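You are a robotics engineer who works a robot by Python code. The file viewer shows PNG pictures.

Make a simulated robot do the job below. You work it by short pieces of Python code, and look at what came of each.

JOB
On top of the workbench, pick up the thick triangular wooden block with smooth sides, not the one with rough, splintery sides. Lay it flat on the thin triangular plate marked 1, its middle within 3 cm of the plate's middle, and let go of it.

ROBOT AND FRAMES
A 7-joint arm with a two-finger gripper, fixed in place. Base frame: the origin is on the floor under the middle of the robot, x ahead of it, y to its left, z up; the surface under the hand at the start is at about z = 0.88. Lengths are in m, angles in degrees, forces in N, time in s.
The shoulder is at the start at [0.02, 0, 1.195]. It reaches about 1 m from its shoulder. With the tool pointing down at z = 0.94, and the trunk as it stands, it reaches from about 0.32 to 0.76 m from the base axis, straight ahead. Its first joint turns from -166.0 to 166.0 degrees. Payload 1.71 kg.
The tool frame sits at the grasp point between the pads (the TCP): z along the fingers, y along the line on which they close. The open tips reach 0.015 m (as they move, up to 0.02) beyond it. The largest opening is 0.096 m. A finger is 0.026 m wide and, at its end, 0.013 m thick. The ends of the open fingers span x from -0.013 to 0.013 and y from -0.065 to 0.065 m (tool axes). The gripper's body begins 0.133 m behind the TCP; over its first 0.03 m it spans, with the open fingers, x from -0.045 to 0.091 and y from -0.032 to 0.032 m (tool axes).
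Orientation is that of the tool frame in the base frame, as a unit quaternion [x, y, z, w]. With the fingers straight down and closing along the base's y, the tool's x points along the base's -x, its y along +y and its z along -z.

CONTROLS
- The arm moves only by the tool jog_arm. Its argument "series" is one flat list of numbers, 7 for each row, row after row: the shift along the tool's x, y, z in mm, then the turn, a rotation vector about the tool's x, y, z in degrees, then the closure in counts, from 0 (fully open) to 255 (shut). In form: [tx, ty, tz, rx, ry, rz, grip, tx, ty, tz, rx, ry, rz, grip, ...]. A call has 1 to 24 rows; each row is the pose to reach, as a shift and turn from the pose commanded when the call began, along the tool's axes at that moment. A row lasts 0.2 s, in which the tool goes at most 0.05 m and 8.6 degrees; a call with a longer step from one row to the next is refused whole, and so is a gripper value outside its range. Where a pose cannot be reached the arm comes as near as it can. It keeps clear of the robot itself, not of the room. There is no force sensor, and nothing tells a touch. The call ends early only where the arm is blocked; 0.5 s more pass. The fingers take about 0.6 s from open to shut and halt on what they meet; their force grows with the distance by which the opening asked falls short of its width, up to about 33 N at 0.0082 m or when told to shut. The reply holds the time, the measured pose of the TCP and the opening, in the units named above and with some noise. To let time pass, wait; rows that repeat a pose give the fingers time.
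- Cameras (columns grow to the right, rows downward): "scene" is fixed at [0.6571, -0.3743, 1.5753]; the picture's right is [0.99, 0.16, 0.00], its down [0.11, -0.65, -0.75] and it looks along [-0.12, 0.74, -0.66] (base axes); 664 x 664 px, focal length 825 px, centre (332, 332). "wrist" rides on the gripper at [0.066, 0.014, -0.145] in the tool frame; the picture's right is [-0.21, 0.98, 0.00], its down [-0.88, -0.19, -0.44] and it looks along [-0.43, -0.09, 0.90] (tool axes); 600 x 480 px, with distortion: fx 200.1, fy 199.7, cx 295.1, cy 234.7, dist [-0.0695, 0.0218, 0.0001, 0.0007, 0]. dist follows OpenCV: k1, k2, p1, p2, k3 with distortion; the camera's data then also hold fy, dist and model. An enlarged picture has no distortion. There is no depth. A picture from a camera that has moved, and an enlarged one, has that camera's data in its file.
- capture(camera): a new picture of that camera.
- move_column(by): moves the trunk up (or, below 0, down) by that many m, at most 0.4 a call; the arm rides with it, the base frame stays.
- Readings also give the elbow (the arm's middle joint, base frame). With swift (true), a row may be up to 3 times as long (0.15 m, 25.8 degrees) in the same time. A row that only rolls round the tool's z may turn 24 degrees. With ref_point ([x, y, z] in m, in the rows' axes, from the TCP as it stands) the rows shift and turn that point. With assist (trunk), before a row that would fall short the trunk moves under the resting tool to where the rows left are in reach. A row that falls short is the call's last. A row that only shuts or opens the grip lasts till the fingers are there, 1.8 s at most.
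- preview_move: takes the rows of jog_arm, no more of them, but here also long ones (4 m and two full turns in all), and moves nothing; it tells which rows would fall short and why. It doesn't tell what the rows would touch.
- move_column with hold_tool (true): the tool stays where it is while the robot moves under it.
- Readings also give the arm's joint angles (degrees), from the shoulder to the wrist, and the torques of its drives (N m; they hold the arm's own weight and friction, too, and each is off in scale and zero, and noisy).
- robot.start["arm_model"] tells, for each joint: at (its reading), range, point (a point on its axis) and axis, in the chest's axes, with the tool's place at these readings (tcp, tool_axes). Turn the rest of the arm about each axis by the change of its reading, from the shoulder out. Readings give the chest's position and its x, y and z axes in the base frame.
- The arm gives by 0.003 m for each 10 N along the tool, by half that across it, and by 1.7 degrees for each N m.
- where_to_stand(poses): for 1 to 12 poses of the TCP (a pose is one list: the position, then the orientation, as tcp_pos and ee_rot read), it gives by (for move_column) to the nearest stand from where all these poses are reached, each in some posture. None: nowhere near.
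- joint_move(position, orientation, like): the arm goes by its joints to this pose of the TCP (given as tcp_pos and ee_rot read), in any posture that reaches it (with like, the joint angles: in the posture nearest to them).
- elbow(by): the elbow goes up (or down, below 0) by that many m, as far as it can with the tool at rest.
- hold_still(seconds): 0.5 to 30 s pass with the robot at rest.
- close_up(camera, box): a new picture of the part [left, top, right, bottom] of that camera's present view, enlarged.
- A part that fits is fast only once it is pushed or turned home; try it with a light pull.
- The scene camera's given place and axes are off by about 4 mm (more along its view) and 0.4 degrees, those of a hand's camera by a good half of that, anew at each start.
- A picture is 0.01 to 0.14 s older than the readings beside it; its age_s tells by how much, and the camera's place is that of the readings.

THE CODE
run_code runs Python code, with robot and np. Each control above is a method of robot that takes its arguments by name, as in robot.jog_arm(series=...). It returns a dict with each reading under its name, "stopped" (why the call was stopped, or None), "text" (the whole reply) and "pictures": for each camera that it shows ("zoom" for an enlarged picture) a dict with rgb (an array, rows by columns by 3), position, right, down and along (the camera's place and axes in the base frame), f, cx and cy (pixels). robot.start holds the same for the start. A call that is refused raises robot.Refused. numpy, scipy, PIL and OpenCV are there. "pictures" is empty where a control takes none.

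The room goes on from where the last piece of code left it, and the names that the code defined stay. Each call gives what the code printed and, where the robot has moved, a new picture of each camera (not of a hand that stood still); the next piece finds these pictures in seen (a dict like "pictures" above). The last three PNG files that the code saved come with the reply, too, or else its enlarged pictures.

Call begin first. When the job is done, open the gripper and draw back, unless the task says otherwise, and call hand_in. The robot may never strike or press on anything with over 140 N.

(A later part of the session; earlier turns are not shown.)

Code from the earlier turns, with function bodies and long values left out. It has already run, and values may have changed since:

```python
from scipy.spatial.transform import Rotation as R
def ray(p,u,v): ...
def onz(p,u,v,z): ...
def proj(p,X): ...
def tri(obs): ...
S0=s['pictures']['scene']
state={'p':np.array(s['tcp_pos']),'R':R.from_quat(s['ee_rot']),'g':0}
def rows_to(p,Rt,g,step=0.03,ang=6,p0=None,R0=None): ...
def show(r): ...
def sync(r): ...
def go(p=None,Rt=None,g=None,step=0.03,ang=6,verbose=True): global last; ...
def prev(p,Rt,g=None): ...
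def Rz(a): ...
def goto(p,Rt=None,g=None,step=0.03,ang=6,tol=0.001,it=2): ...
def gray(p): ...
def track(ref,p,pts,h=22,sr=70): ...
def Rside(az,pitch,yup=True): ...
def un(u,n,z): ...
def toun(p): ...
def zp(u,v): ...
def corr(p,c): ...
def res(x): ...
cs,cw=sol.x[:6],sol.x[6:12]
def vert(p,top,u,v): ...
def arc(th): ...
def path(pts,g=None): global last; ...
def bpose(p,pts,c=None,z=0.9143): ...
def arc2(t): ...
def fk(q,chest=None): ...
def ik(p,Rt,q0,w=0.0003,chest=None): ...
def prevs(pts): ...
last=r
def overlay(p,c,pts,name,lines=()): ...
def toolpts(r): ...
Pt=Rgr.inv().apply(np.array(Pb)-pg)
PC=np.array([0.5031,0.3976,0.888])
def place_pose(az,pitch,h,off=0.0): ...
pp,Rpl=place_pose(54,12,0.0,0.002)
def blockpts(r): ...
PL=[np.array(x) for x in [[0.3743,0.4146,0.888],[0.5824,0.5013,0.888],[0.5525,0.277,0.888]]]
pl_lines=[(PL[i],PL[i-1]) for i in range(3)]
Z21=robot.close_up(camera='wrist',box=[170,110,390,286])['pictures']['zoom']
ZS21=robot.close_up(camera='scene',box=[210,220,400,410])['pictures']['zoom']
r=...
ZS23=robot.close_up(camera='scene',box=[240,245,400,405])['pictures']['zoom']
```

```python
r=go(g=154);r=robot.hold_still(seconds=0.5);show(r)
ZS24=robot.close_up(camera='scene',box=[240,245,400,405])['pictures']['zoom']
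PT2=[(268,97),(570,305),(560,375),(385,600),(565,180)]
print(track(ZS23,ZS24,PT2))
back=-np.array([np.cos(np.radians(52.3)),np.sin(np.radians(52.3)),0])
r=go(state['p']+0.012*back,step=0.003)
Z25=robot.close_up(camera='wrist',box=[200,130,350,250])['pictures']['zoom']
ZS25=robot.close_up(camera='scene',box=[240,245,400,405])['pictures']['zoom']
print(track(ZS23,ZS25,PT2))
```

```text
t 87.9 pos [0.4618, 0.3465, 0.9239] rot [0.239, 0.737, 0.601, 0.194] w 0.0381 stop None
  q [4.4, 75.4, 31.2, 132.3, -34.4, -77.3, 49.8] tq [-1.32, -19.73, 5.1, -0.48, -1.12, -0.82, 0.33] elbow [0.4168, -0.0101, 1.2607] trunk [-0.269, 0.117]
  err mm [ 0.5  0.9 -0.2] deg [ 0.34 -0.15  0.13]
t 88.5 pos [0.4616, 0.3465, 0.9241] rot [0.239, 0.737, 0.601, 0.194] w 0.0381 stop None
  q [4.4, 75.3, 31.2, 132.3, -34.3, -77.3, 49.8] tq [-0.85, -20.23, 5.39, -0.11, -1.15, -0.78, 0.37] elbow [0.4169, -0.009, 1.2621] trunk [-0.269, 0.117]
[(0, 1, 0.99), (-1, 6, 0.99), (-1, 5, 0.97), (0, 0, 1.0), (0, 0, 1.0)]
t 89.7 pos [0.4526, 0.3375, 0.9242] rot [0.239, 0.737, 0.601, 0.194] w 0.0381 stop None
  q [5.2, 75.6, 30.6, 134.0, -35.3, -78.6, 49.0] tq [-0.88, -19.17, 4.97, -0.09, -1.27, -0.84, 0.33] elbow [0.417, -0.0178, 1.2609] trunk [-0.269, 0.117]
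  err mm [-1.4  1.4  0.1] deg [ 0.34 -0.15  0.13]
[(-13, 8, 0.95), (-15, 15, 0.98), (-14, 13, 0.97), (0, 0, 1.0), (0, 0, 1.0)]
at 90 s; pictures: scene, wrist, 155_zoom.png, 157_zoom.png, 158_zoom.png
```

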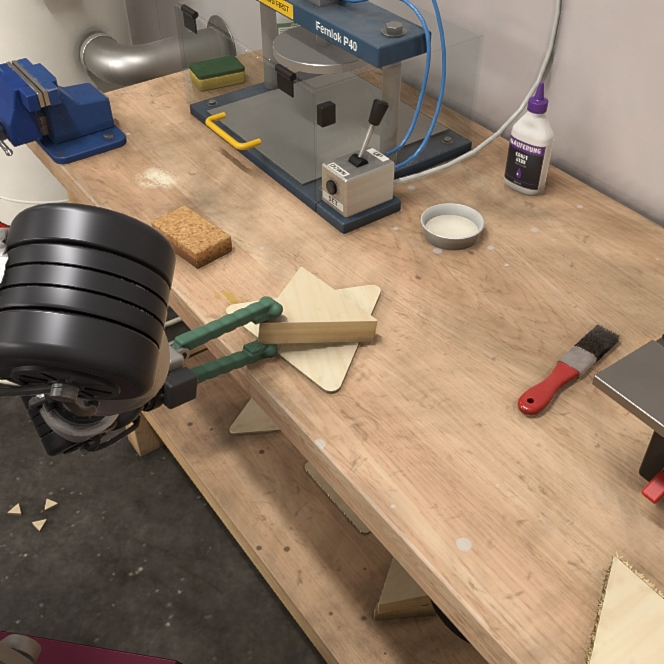

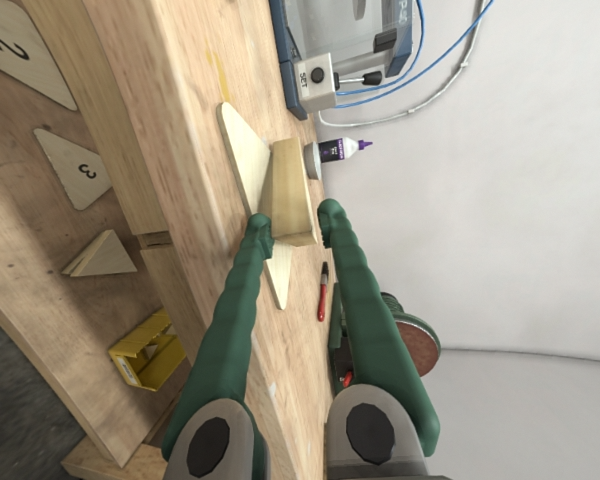

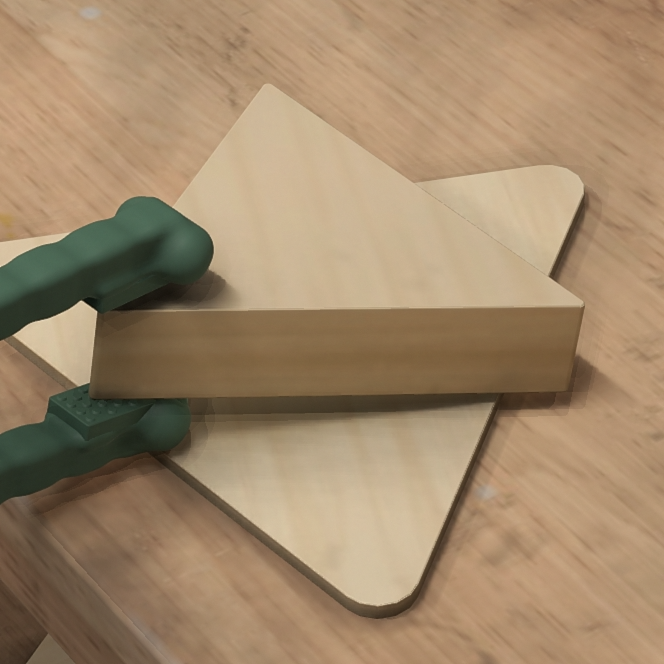

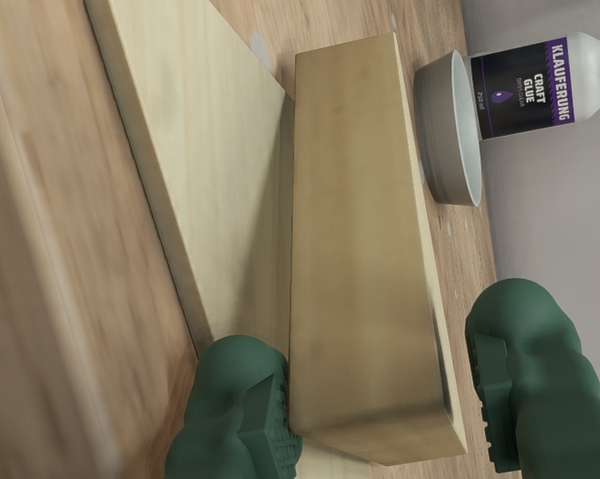

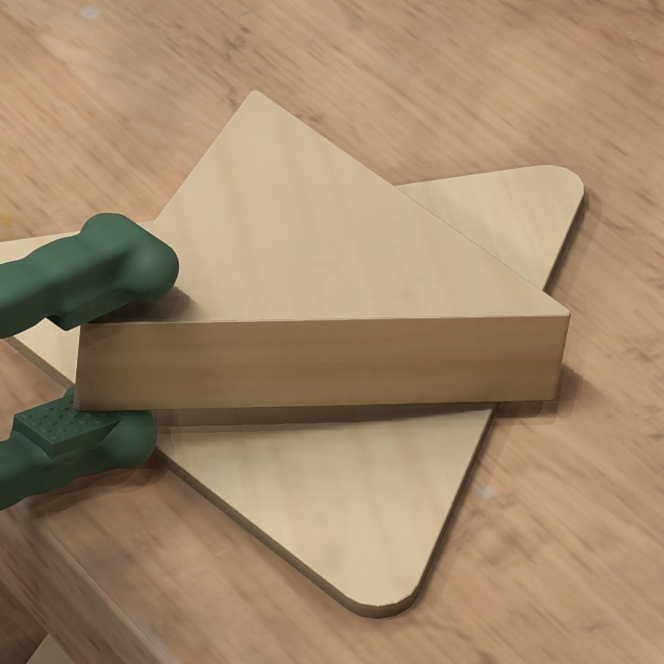

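```python
r=go(state['p']+0.003*back,step=0.002,verbose=False)
r=go(state['p']+0.002*back+[0,0,-0.003],step=0.0015)
ZS26=robot.close_up(camera='scene',box=[230,245,390,405])['pictures']['zoom']
r=go(state['p']+0.008*back,step=0.0015)
Z27=robot.close_up(camera='wrist',box=[200,140,350,260])['pictures']['zoom']
ZS27=robot.close_up(camera='scene',box=[230,245,390,405])['pictures']['zoom']
```

```text
t 95.6 pos [0.4493, 0.3332, 0.9232] rot [0.239, 0.737, 0.601, 0.194] w 0.0381 stop None
  q [5.5, 76.1, 30.2, 134.4, -35.9, -79.2, 48.5] tq [-1.41, -19.22, 4.9, -0.25, -1.22, -0.86, 0.36] elbow [0.4226, -0.0191, 1.2535] trunk [-0.269, 0.117]
  err mm [-1.6  1.1  2.1] deg [ 0.34 -0.15  0.13]
t 97.2 pos [0.4449, 0.3283, 0.9216] rot [0.239, 0.737, 0.601, 0.194] w 0.0381 stop None
  q [6.0, 76.5, 29.7, 135.3, -36.6, -80.0, 48.0] tq [-1.11, -18.89, 5.04, 0.34, -1.19, -0.83, 0.38] elbow [0.4175, -0.0234, 1.2534] trunk [-0.269, 0.117]
  err mm [-1.2  2.5  0.5] deg [ 0.34 -0.15  0.13]
at 97 s; pictures: scene, wrist, 162_zoom.png, 164_zoom.png, 165_zoom.png
```

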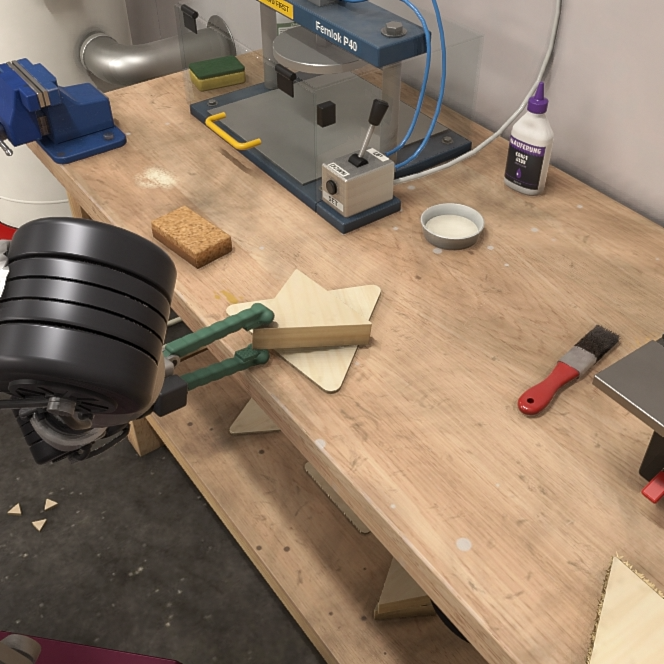

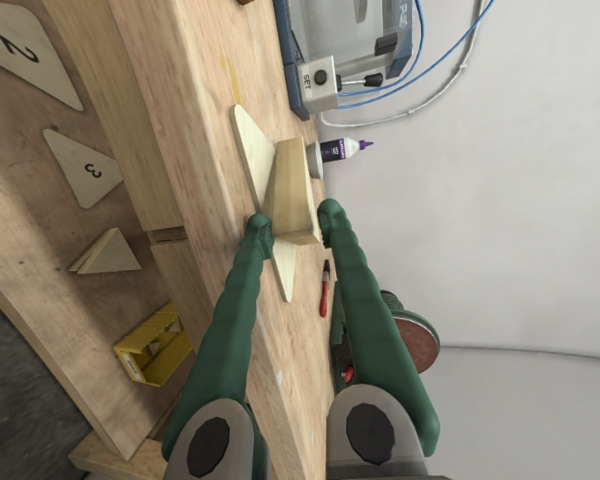

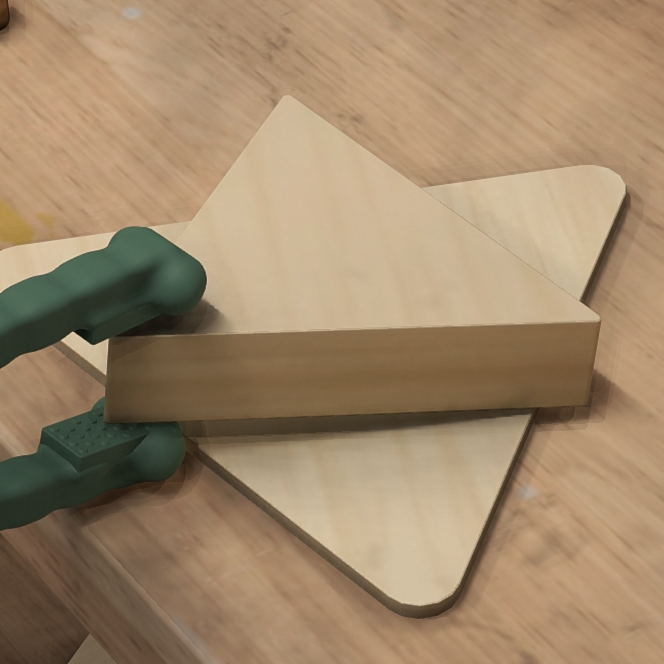

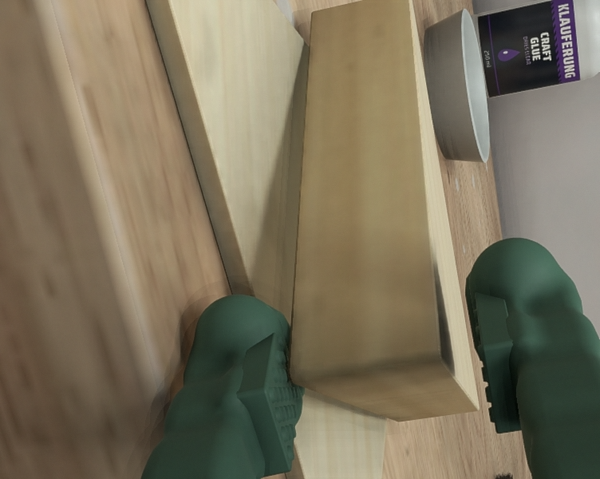

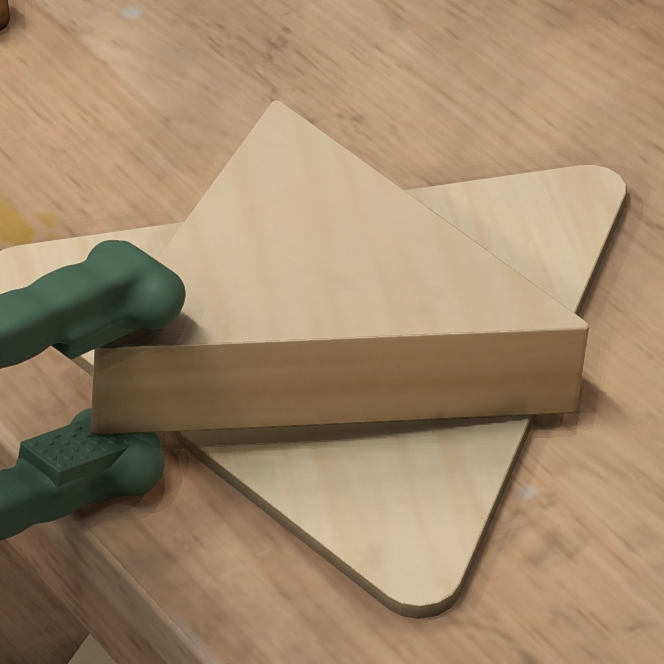

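```python
prev(state['p']+0.045*back,state['R'])
r=go(state['p']+0.045*back,step=0.0226)
r=robot.hold_still(seconds=0.5)
Z28=robot.close_up(camera='wrist',box=[200,140,350,260])['pictures']['zoom']
ZS28=robot.close_up(camera='scene',box=[210,230,400,420])['pictures']['zoom']
```

```text
every row is in reach
t 102.4 pos [0.4183, 0.291, 0.9203] rot [0.239, 0.738, 0.6, 0.194] w 0.0378 stop None
  q [9.6, 77.8, 26.0, 140.6, -42.0, -83.8, 45.1] tq [-1.29, -17.76, 4.38, 1.13, -1.28, -0.55, 0.48] elbow [0.4183, -0.0517, 1.244] trunk [-0.269, 0.117]
  err mm [-0.2  0.8 -0.8] deg [ 0.19 -0.1   0.13]
at 103 s; pictures: scene, wrist, 170_zoom.png, 171_zoom.png
```

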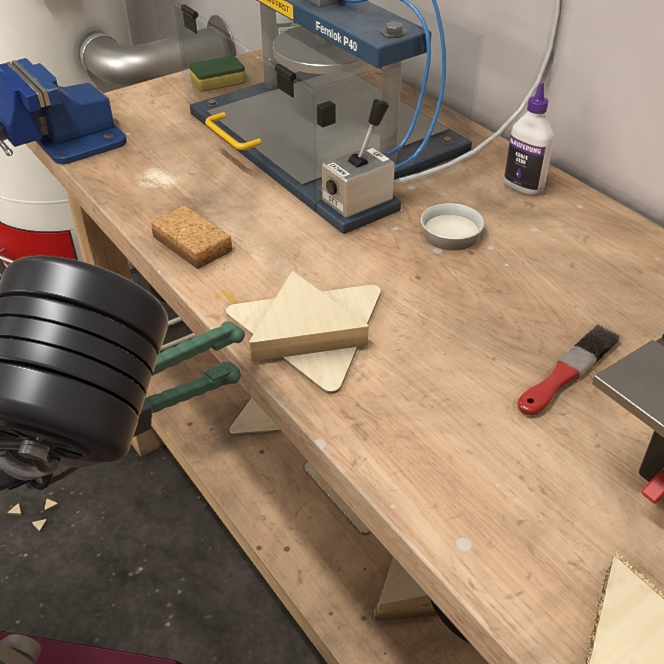

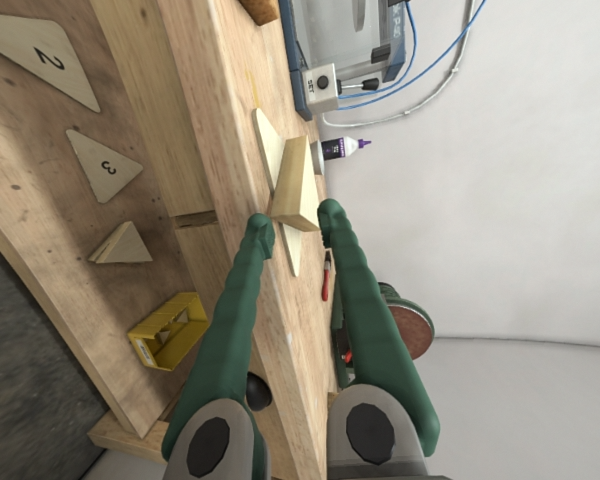

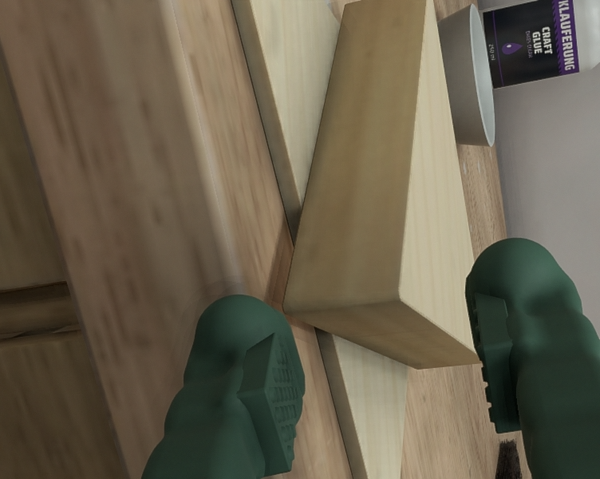

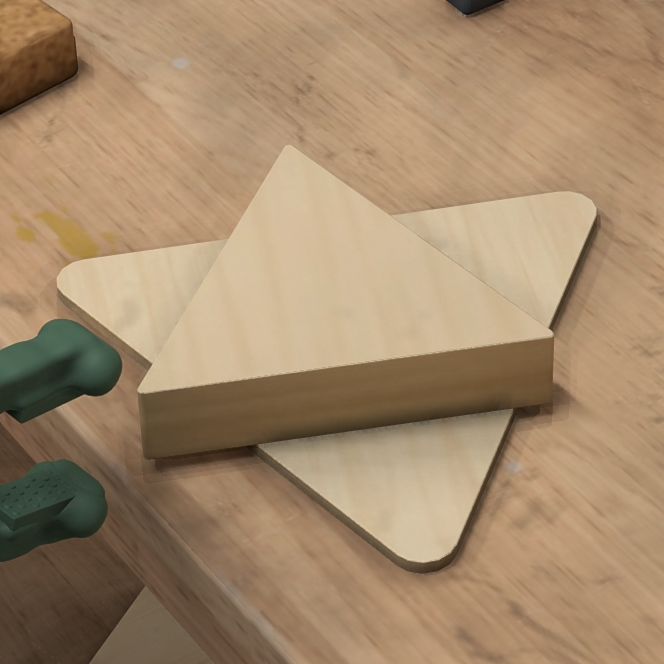

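```python
P=bpose(ZS28,[(138,391),(289,145),(554,335)],z=0.9193)
print('offset',P.mean(0)[:2]-PC[:2],np.linalg.norm(P.mean(0)[:2]-PC[:2]))
print([onz(corr(ZS28,cs),u,v,0.888) for u,v in [(57,279),(594,200),(432,562)]],np.mean([onz(corr(ZS28,cs),u,v,0.888) for u,v in [(57,279),(594,200),(432,562)]],0))
show(r)
```

```text
corners [[0.4405, 0.3212], [0.4638, 0.4644], [0.576, 0.3734]] un [[0.0843, 0.5386], [-0.0004, 0.6563], [0.1433, 0.6713]]
centre [0.4934 0.3863] un [0.0757 0.6221] angles [230.9 110.8 351.1] r [0.0839 0.0835 0.0836]
offset [-0.0097 -0.0113] 0.014855900752359423
[array([0.386 , 0.4098, 0.888 ]), array([0.5772, 0.4899, 0.888 ]), array([0.5472, 0.2881, 0.888 ])] [0.5035 0.3959 0.888 ]
t 102.9 pos [0.4178, 0.291, 0.9208] rot [0.238, 0.738, 0.601, 0.194] w 0.0378 stop None
  q [9.6, 77.7, 26.0, 140.6, -42.1, -83.8, 45.1] tq [-0.62, -18.55, 4.3, 1.54, -1.15, -0.58, 0.38] elbow [0.4183, -0.0517, 1.244] trunk [-0.269, 0.117]
at 103 s; pictures: none, as the robot has not moved
```

```python
sync(last)
r=go(state['p']+[0,0,0.09],Rside(54,20,True),step=0.02,verbose=False)
prev([0.43,0.27,1.10],Rside(50,50,True))
r=go([0.43,0.27,1.10],Rside(50,50,True),g=0,step=0.02,ang=5)
r=robot.hold_still(seconds=2)
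ZS29=robot.close_up(camera='scene',box=[210,230,400,420])['pictures']['zoom']
Z29=robot.close_up(camera='wrist',box=[150,120,350,280])['pictures']['zoom']
print(track(ZS28,ZS29,[(150,400),(289,160),(540,345),(432,555),(580,205),(75,280)]))
SF=robot.capture(camera='scene')['pictures']['scene']
print('others',track(S0,SF,[(452,225),(530,150),(535,400),(620,575),(375,115),(192,236),(217,72),(650,488)],h=12,sr=12))
```

```text
would fall short: row 1 (row 1: joint 4 at its end (1 is at the shoulder); short by 0.094 m and 31.0 degrees; another posture of the arm reaches the last pose; with assist the robot looks for a place from which the rows are in reach)
t 105.7 pos [0.4196, 0.293, 0.9948] rot [0.249, 0.773, 0.554, 0.182] w 0.0955 stop None
  q [9.5, 59.5, 33.0, 149.1, -27.6, -74.7, 51.2] tq [-1.16, -16.86, 4.08, 17.41, -0.94, -0.7, 0.31] elbow [0.3812, -0.0395, 1.3671] trunk [-0.269, 0.117]
  err mm [ -10.4   23.  -105.2] deg [ 24.54 -19.54   4.05]
[(0, 0, 1.0), (0, 0, 1.0), (0, 0, 1.0), (0, 0, 1.0), (0, 0, 1.0), (0, 0, 1.0)]
others [(0, 0, 1.0), (0, 0, 1.0), (0, 0, 1.0), (0, 0, 1.0), (0, 0, 1.0), (0, 0, 0.95), (0, 0, 1.0), (0, 0, 1.0)]
at 108 s; pictures: scene, wrist, 177_zoom.png, 178_zoom.png
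```

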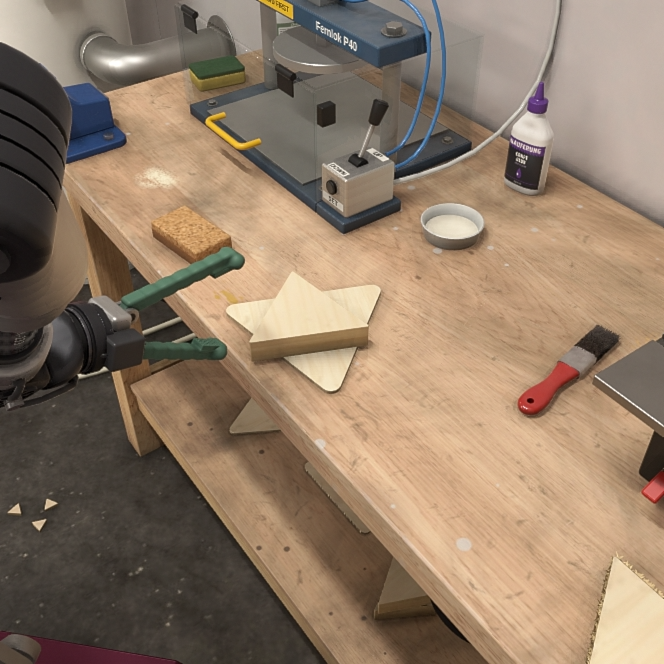

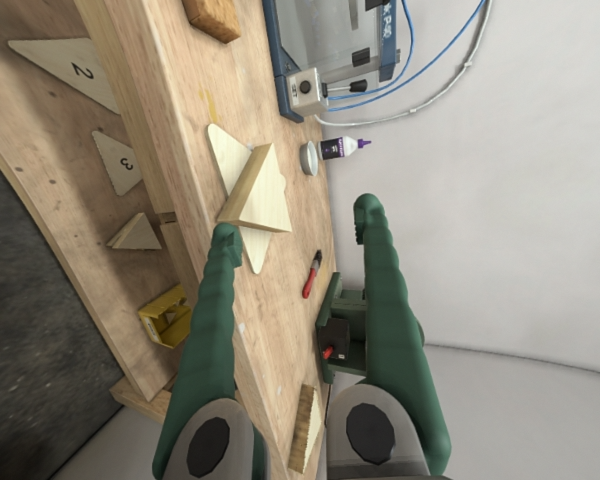

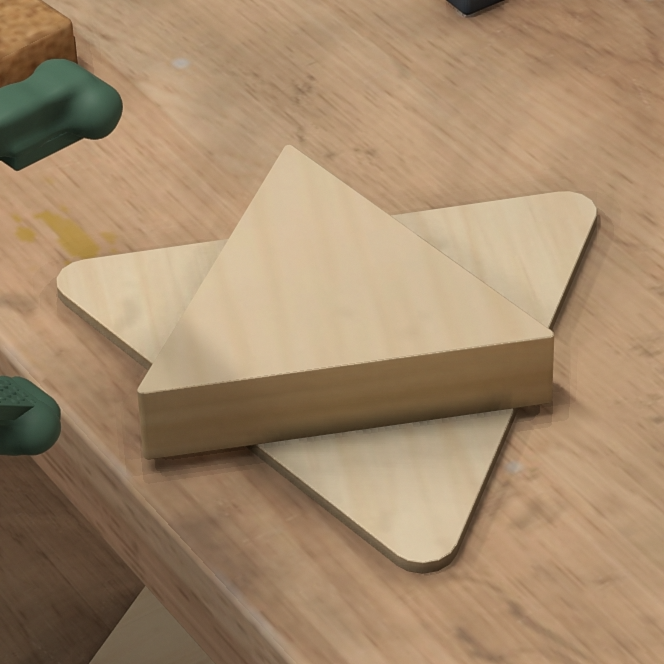

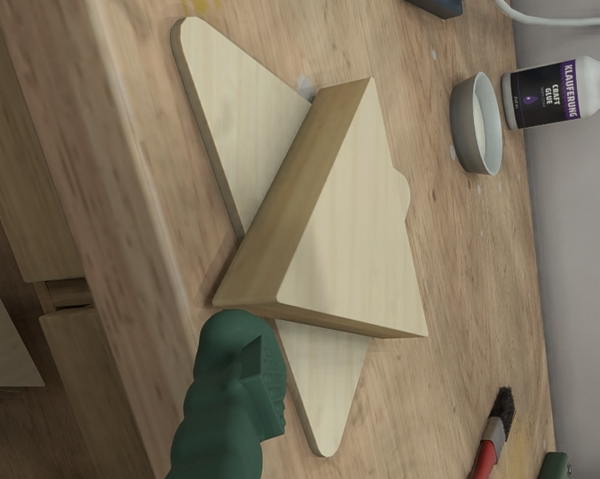

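```python
print(last['text'])
sync(r)
tgt=state['p']+[0.06,-0.02,0.005]
pr=prev(tgt,state['R'])
if 'every row' in pr['text']:
    r=go(tgt,step=0.015)
    print(r['text'])
```

```text
time_s: 105.7
tcp_pos: [0.4196, 0.293, 0.9948]
ee_rot: [0.249, 0.773, 0.554, 0.182]
gripper_width: 0.0955
joint angles: [9.5, 59.5, 33.0, 149.1, -27.6, -74.7, 51.2]
joint torques: [-1.16, -16.86, 4.08, 17.41, -0.94, -0.7, 0.31]
elbow: [0.3812, -0.0395, 1.3671]
out of reach, approached as far as the arm can: row 1 (row 1: joint 4 at its end (1 is at the shoulder); short by 0.014 m and 4.0 degrees)
joints allow a turn about the tool's z of: [200.0, -320.0]
trunk travel left (down, up): [-0.269, 0.117]
chest position: [0.0198, -0.0009, 1.1897]
chest axes: [[0.9999, 0.0, -0.0167], [0.0, 1.0, 0.0001], [0.0167, -0.0001, 0.9999]]
every row is in reach
t 109.7 pos [0.4777, 0.2736, 0.9995] rot [0.251, 0.773, 0.555, 0.18] w 0.0955 stop None
  q [15.6, 56.0, 33.1, 141.2, -34.4, -62.7, 58.7] tq [-0.37, -17.61, 3.85, -1.74, -0.89, -0.77, 0.43] elbow [0.3637, -0.0729, 1.3859] trunk [-0.269, 0.117]
  err mm [-1.9  0.4 -0.3] deg [ 0.19  0.28 -0.03]
time_s: 109.7
tcp_pos: [0.4777, 0.2736, 0.9995]
ee_rot: [0.251, 0.773, 0.555, 0.18]
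gripper_width: 0.0955
joint angles: [15.6, 56.0, 33.1, 141.2, -34.4, -62.7, 58.7]
joint torques: [-0.37, -17.61, 3.85, -1.74, -0.89, -0.77, 0.43]
elbow: [0.3637, -0.0729, 1.3859]
joints allow a turn about the tool's z of: [220.0, -320.0]
trunk travel left (down, up): [-0.269, 0.117]
chest position: [0.02, -0.0008, 1.1897]
chest axes: [[0.9999, 0.0, -0.0168], [0.0, 1.0, 0.0001], [0.0168, -0.0001, 0.9999]]
at 110 s; pictures: scene, wrist
```

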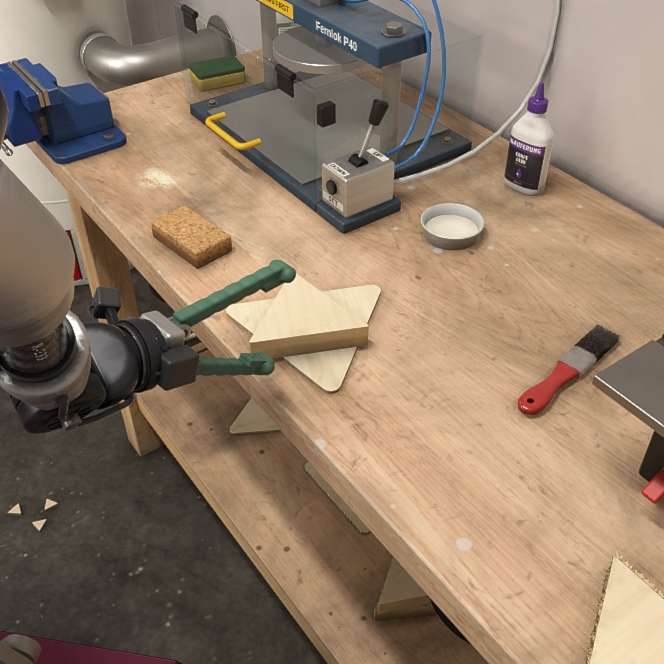

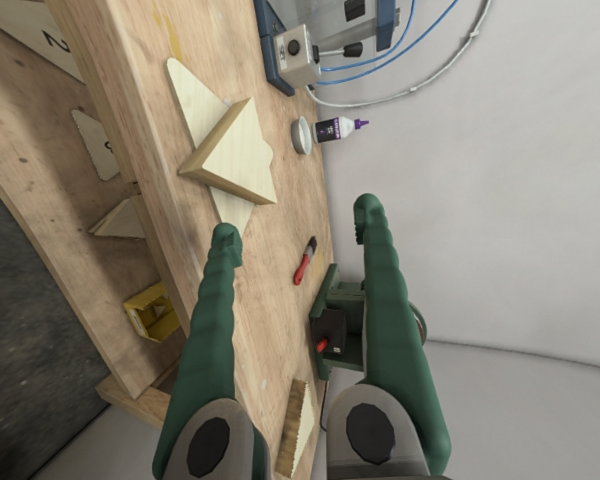

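```python
r=robot.move_column(by=0.10);last=r;show(r);sync(r)
tgt=state['p']+[0.03,-0.08,0.0]
pr=prev(tgt,Rside(45,35,True))
if 'every row' in pr['text']:
    r=go(tgt,Rside(45,35,True),step=0.02,ang=4)
r=robot.hold_still(seconds=1)
ZS30=robot.close_up(camera='scene',box=[210,230,400,420])['pictures']['zoom']
print(track(ZS28,ZS30,[(150,400),(289,160),(540,345),(432,555),(580,205),(75,280)]))
SF=robot.capture(camera='scene')['pictures']['scene']
print('others',track(S0,SF,[(452,225),(530,150),(535,400),(620,575),(375,115),(192,236),(217,72),(650,488)],h=12,sr=12))
```

```text
t 111.4 pos [0.4787, 0.2726, 1.0988] rot [0.251, 0.773, 0.555, 0.18] w 0.0955 stop None
  q [15.0, 55.7, 32.6, 141.4, -34.4, -63.2, 59.1] tq [-0.46, -18.06, 4.0, -1.43, -0.75, -0.69, 0.44] elbow [0.3628, -0.0701, 1.4913] trunk [-0.369, 0.017]
every row is in reach
t 112.9 pos [0.5088, 0.1931, 1.1022] rot [0.339, 0.819, 0.427, 0.178] w 0.0955 stop None
  q [18.8, 41.3, 31.3, 141.3, -25.2, -43.5, 68.0] tq [-1.0, -16.47, 2.61, -3.44, -0.5, -0.56, 0.37] elbow [0.3008, -0.0739, 1.5713] trunk [-0.369, 0.017]
  err mm [0.1 0.5 3.4] deg [ 0.   -0.17 -0.03]
[(70, -10, 0.84), (0, 0, 1.0), (0, 0, 1.0), (0, 0, 1.0), (0, 0, 1.0), (0, 0, 1.0)]
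others [(0, 0, 1.0), (0, 0, 1.0), (0, 0, 1.0), (0, 0, 1.0), (0, 0, 1.0), (1, -12, 0.42), (0, 0, 1.0), (0, 0, 1.0)]
at 114 s; pictures: scene, wrist, 188_zoom.png
```

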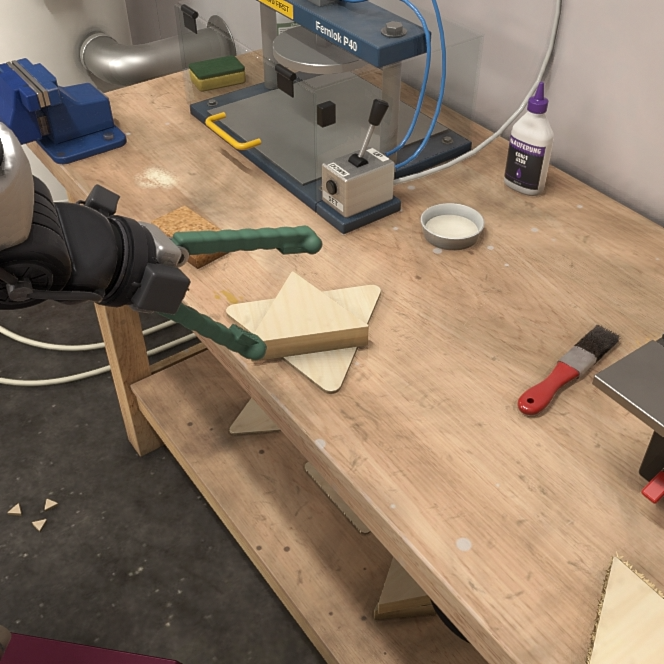

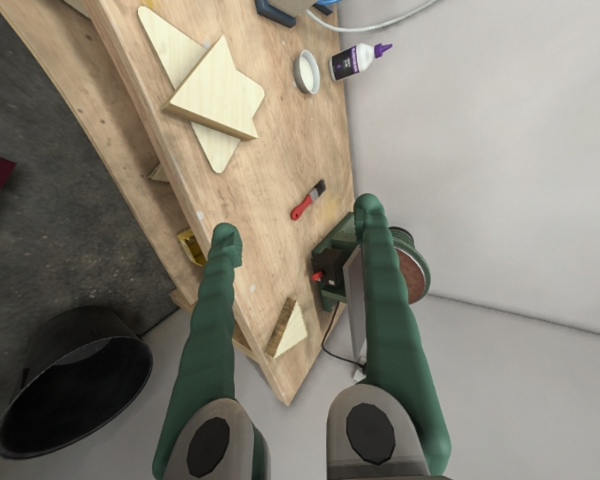

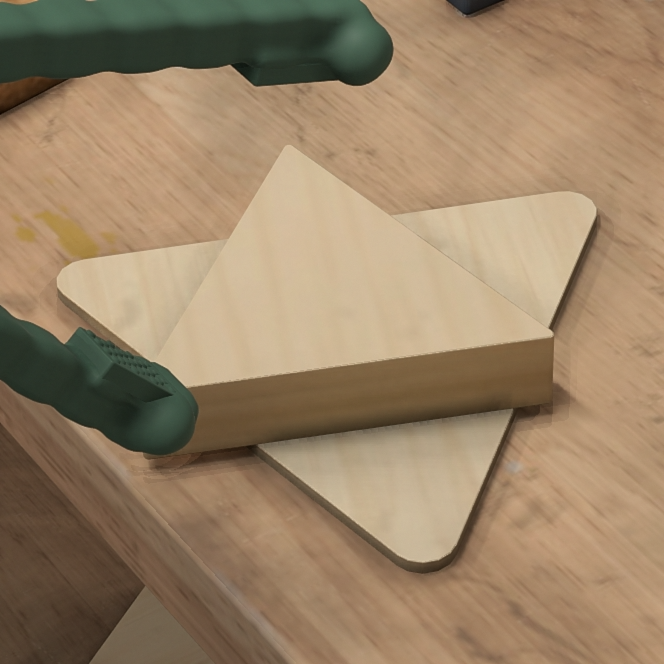

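Request:
hand_in()

```text
Handed in.
```

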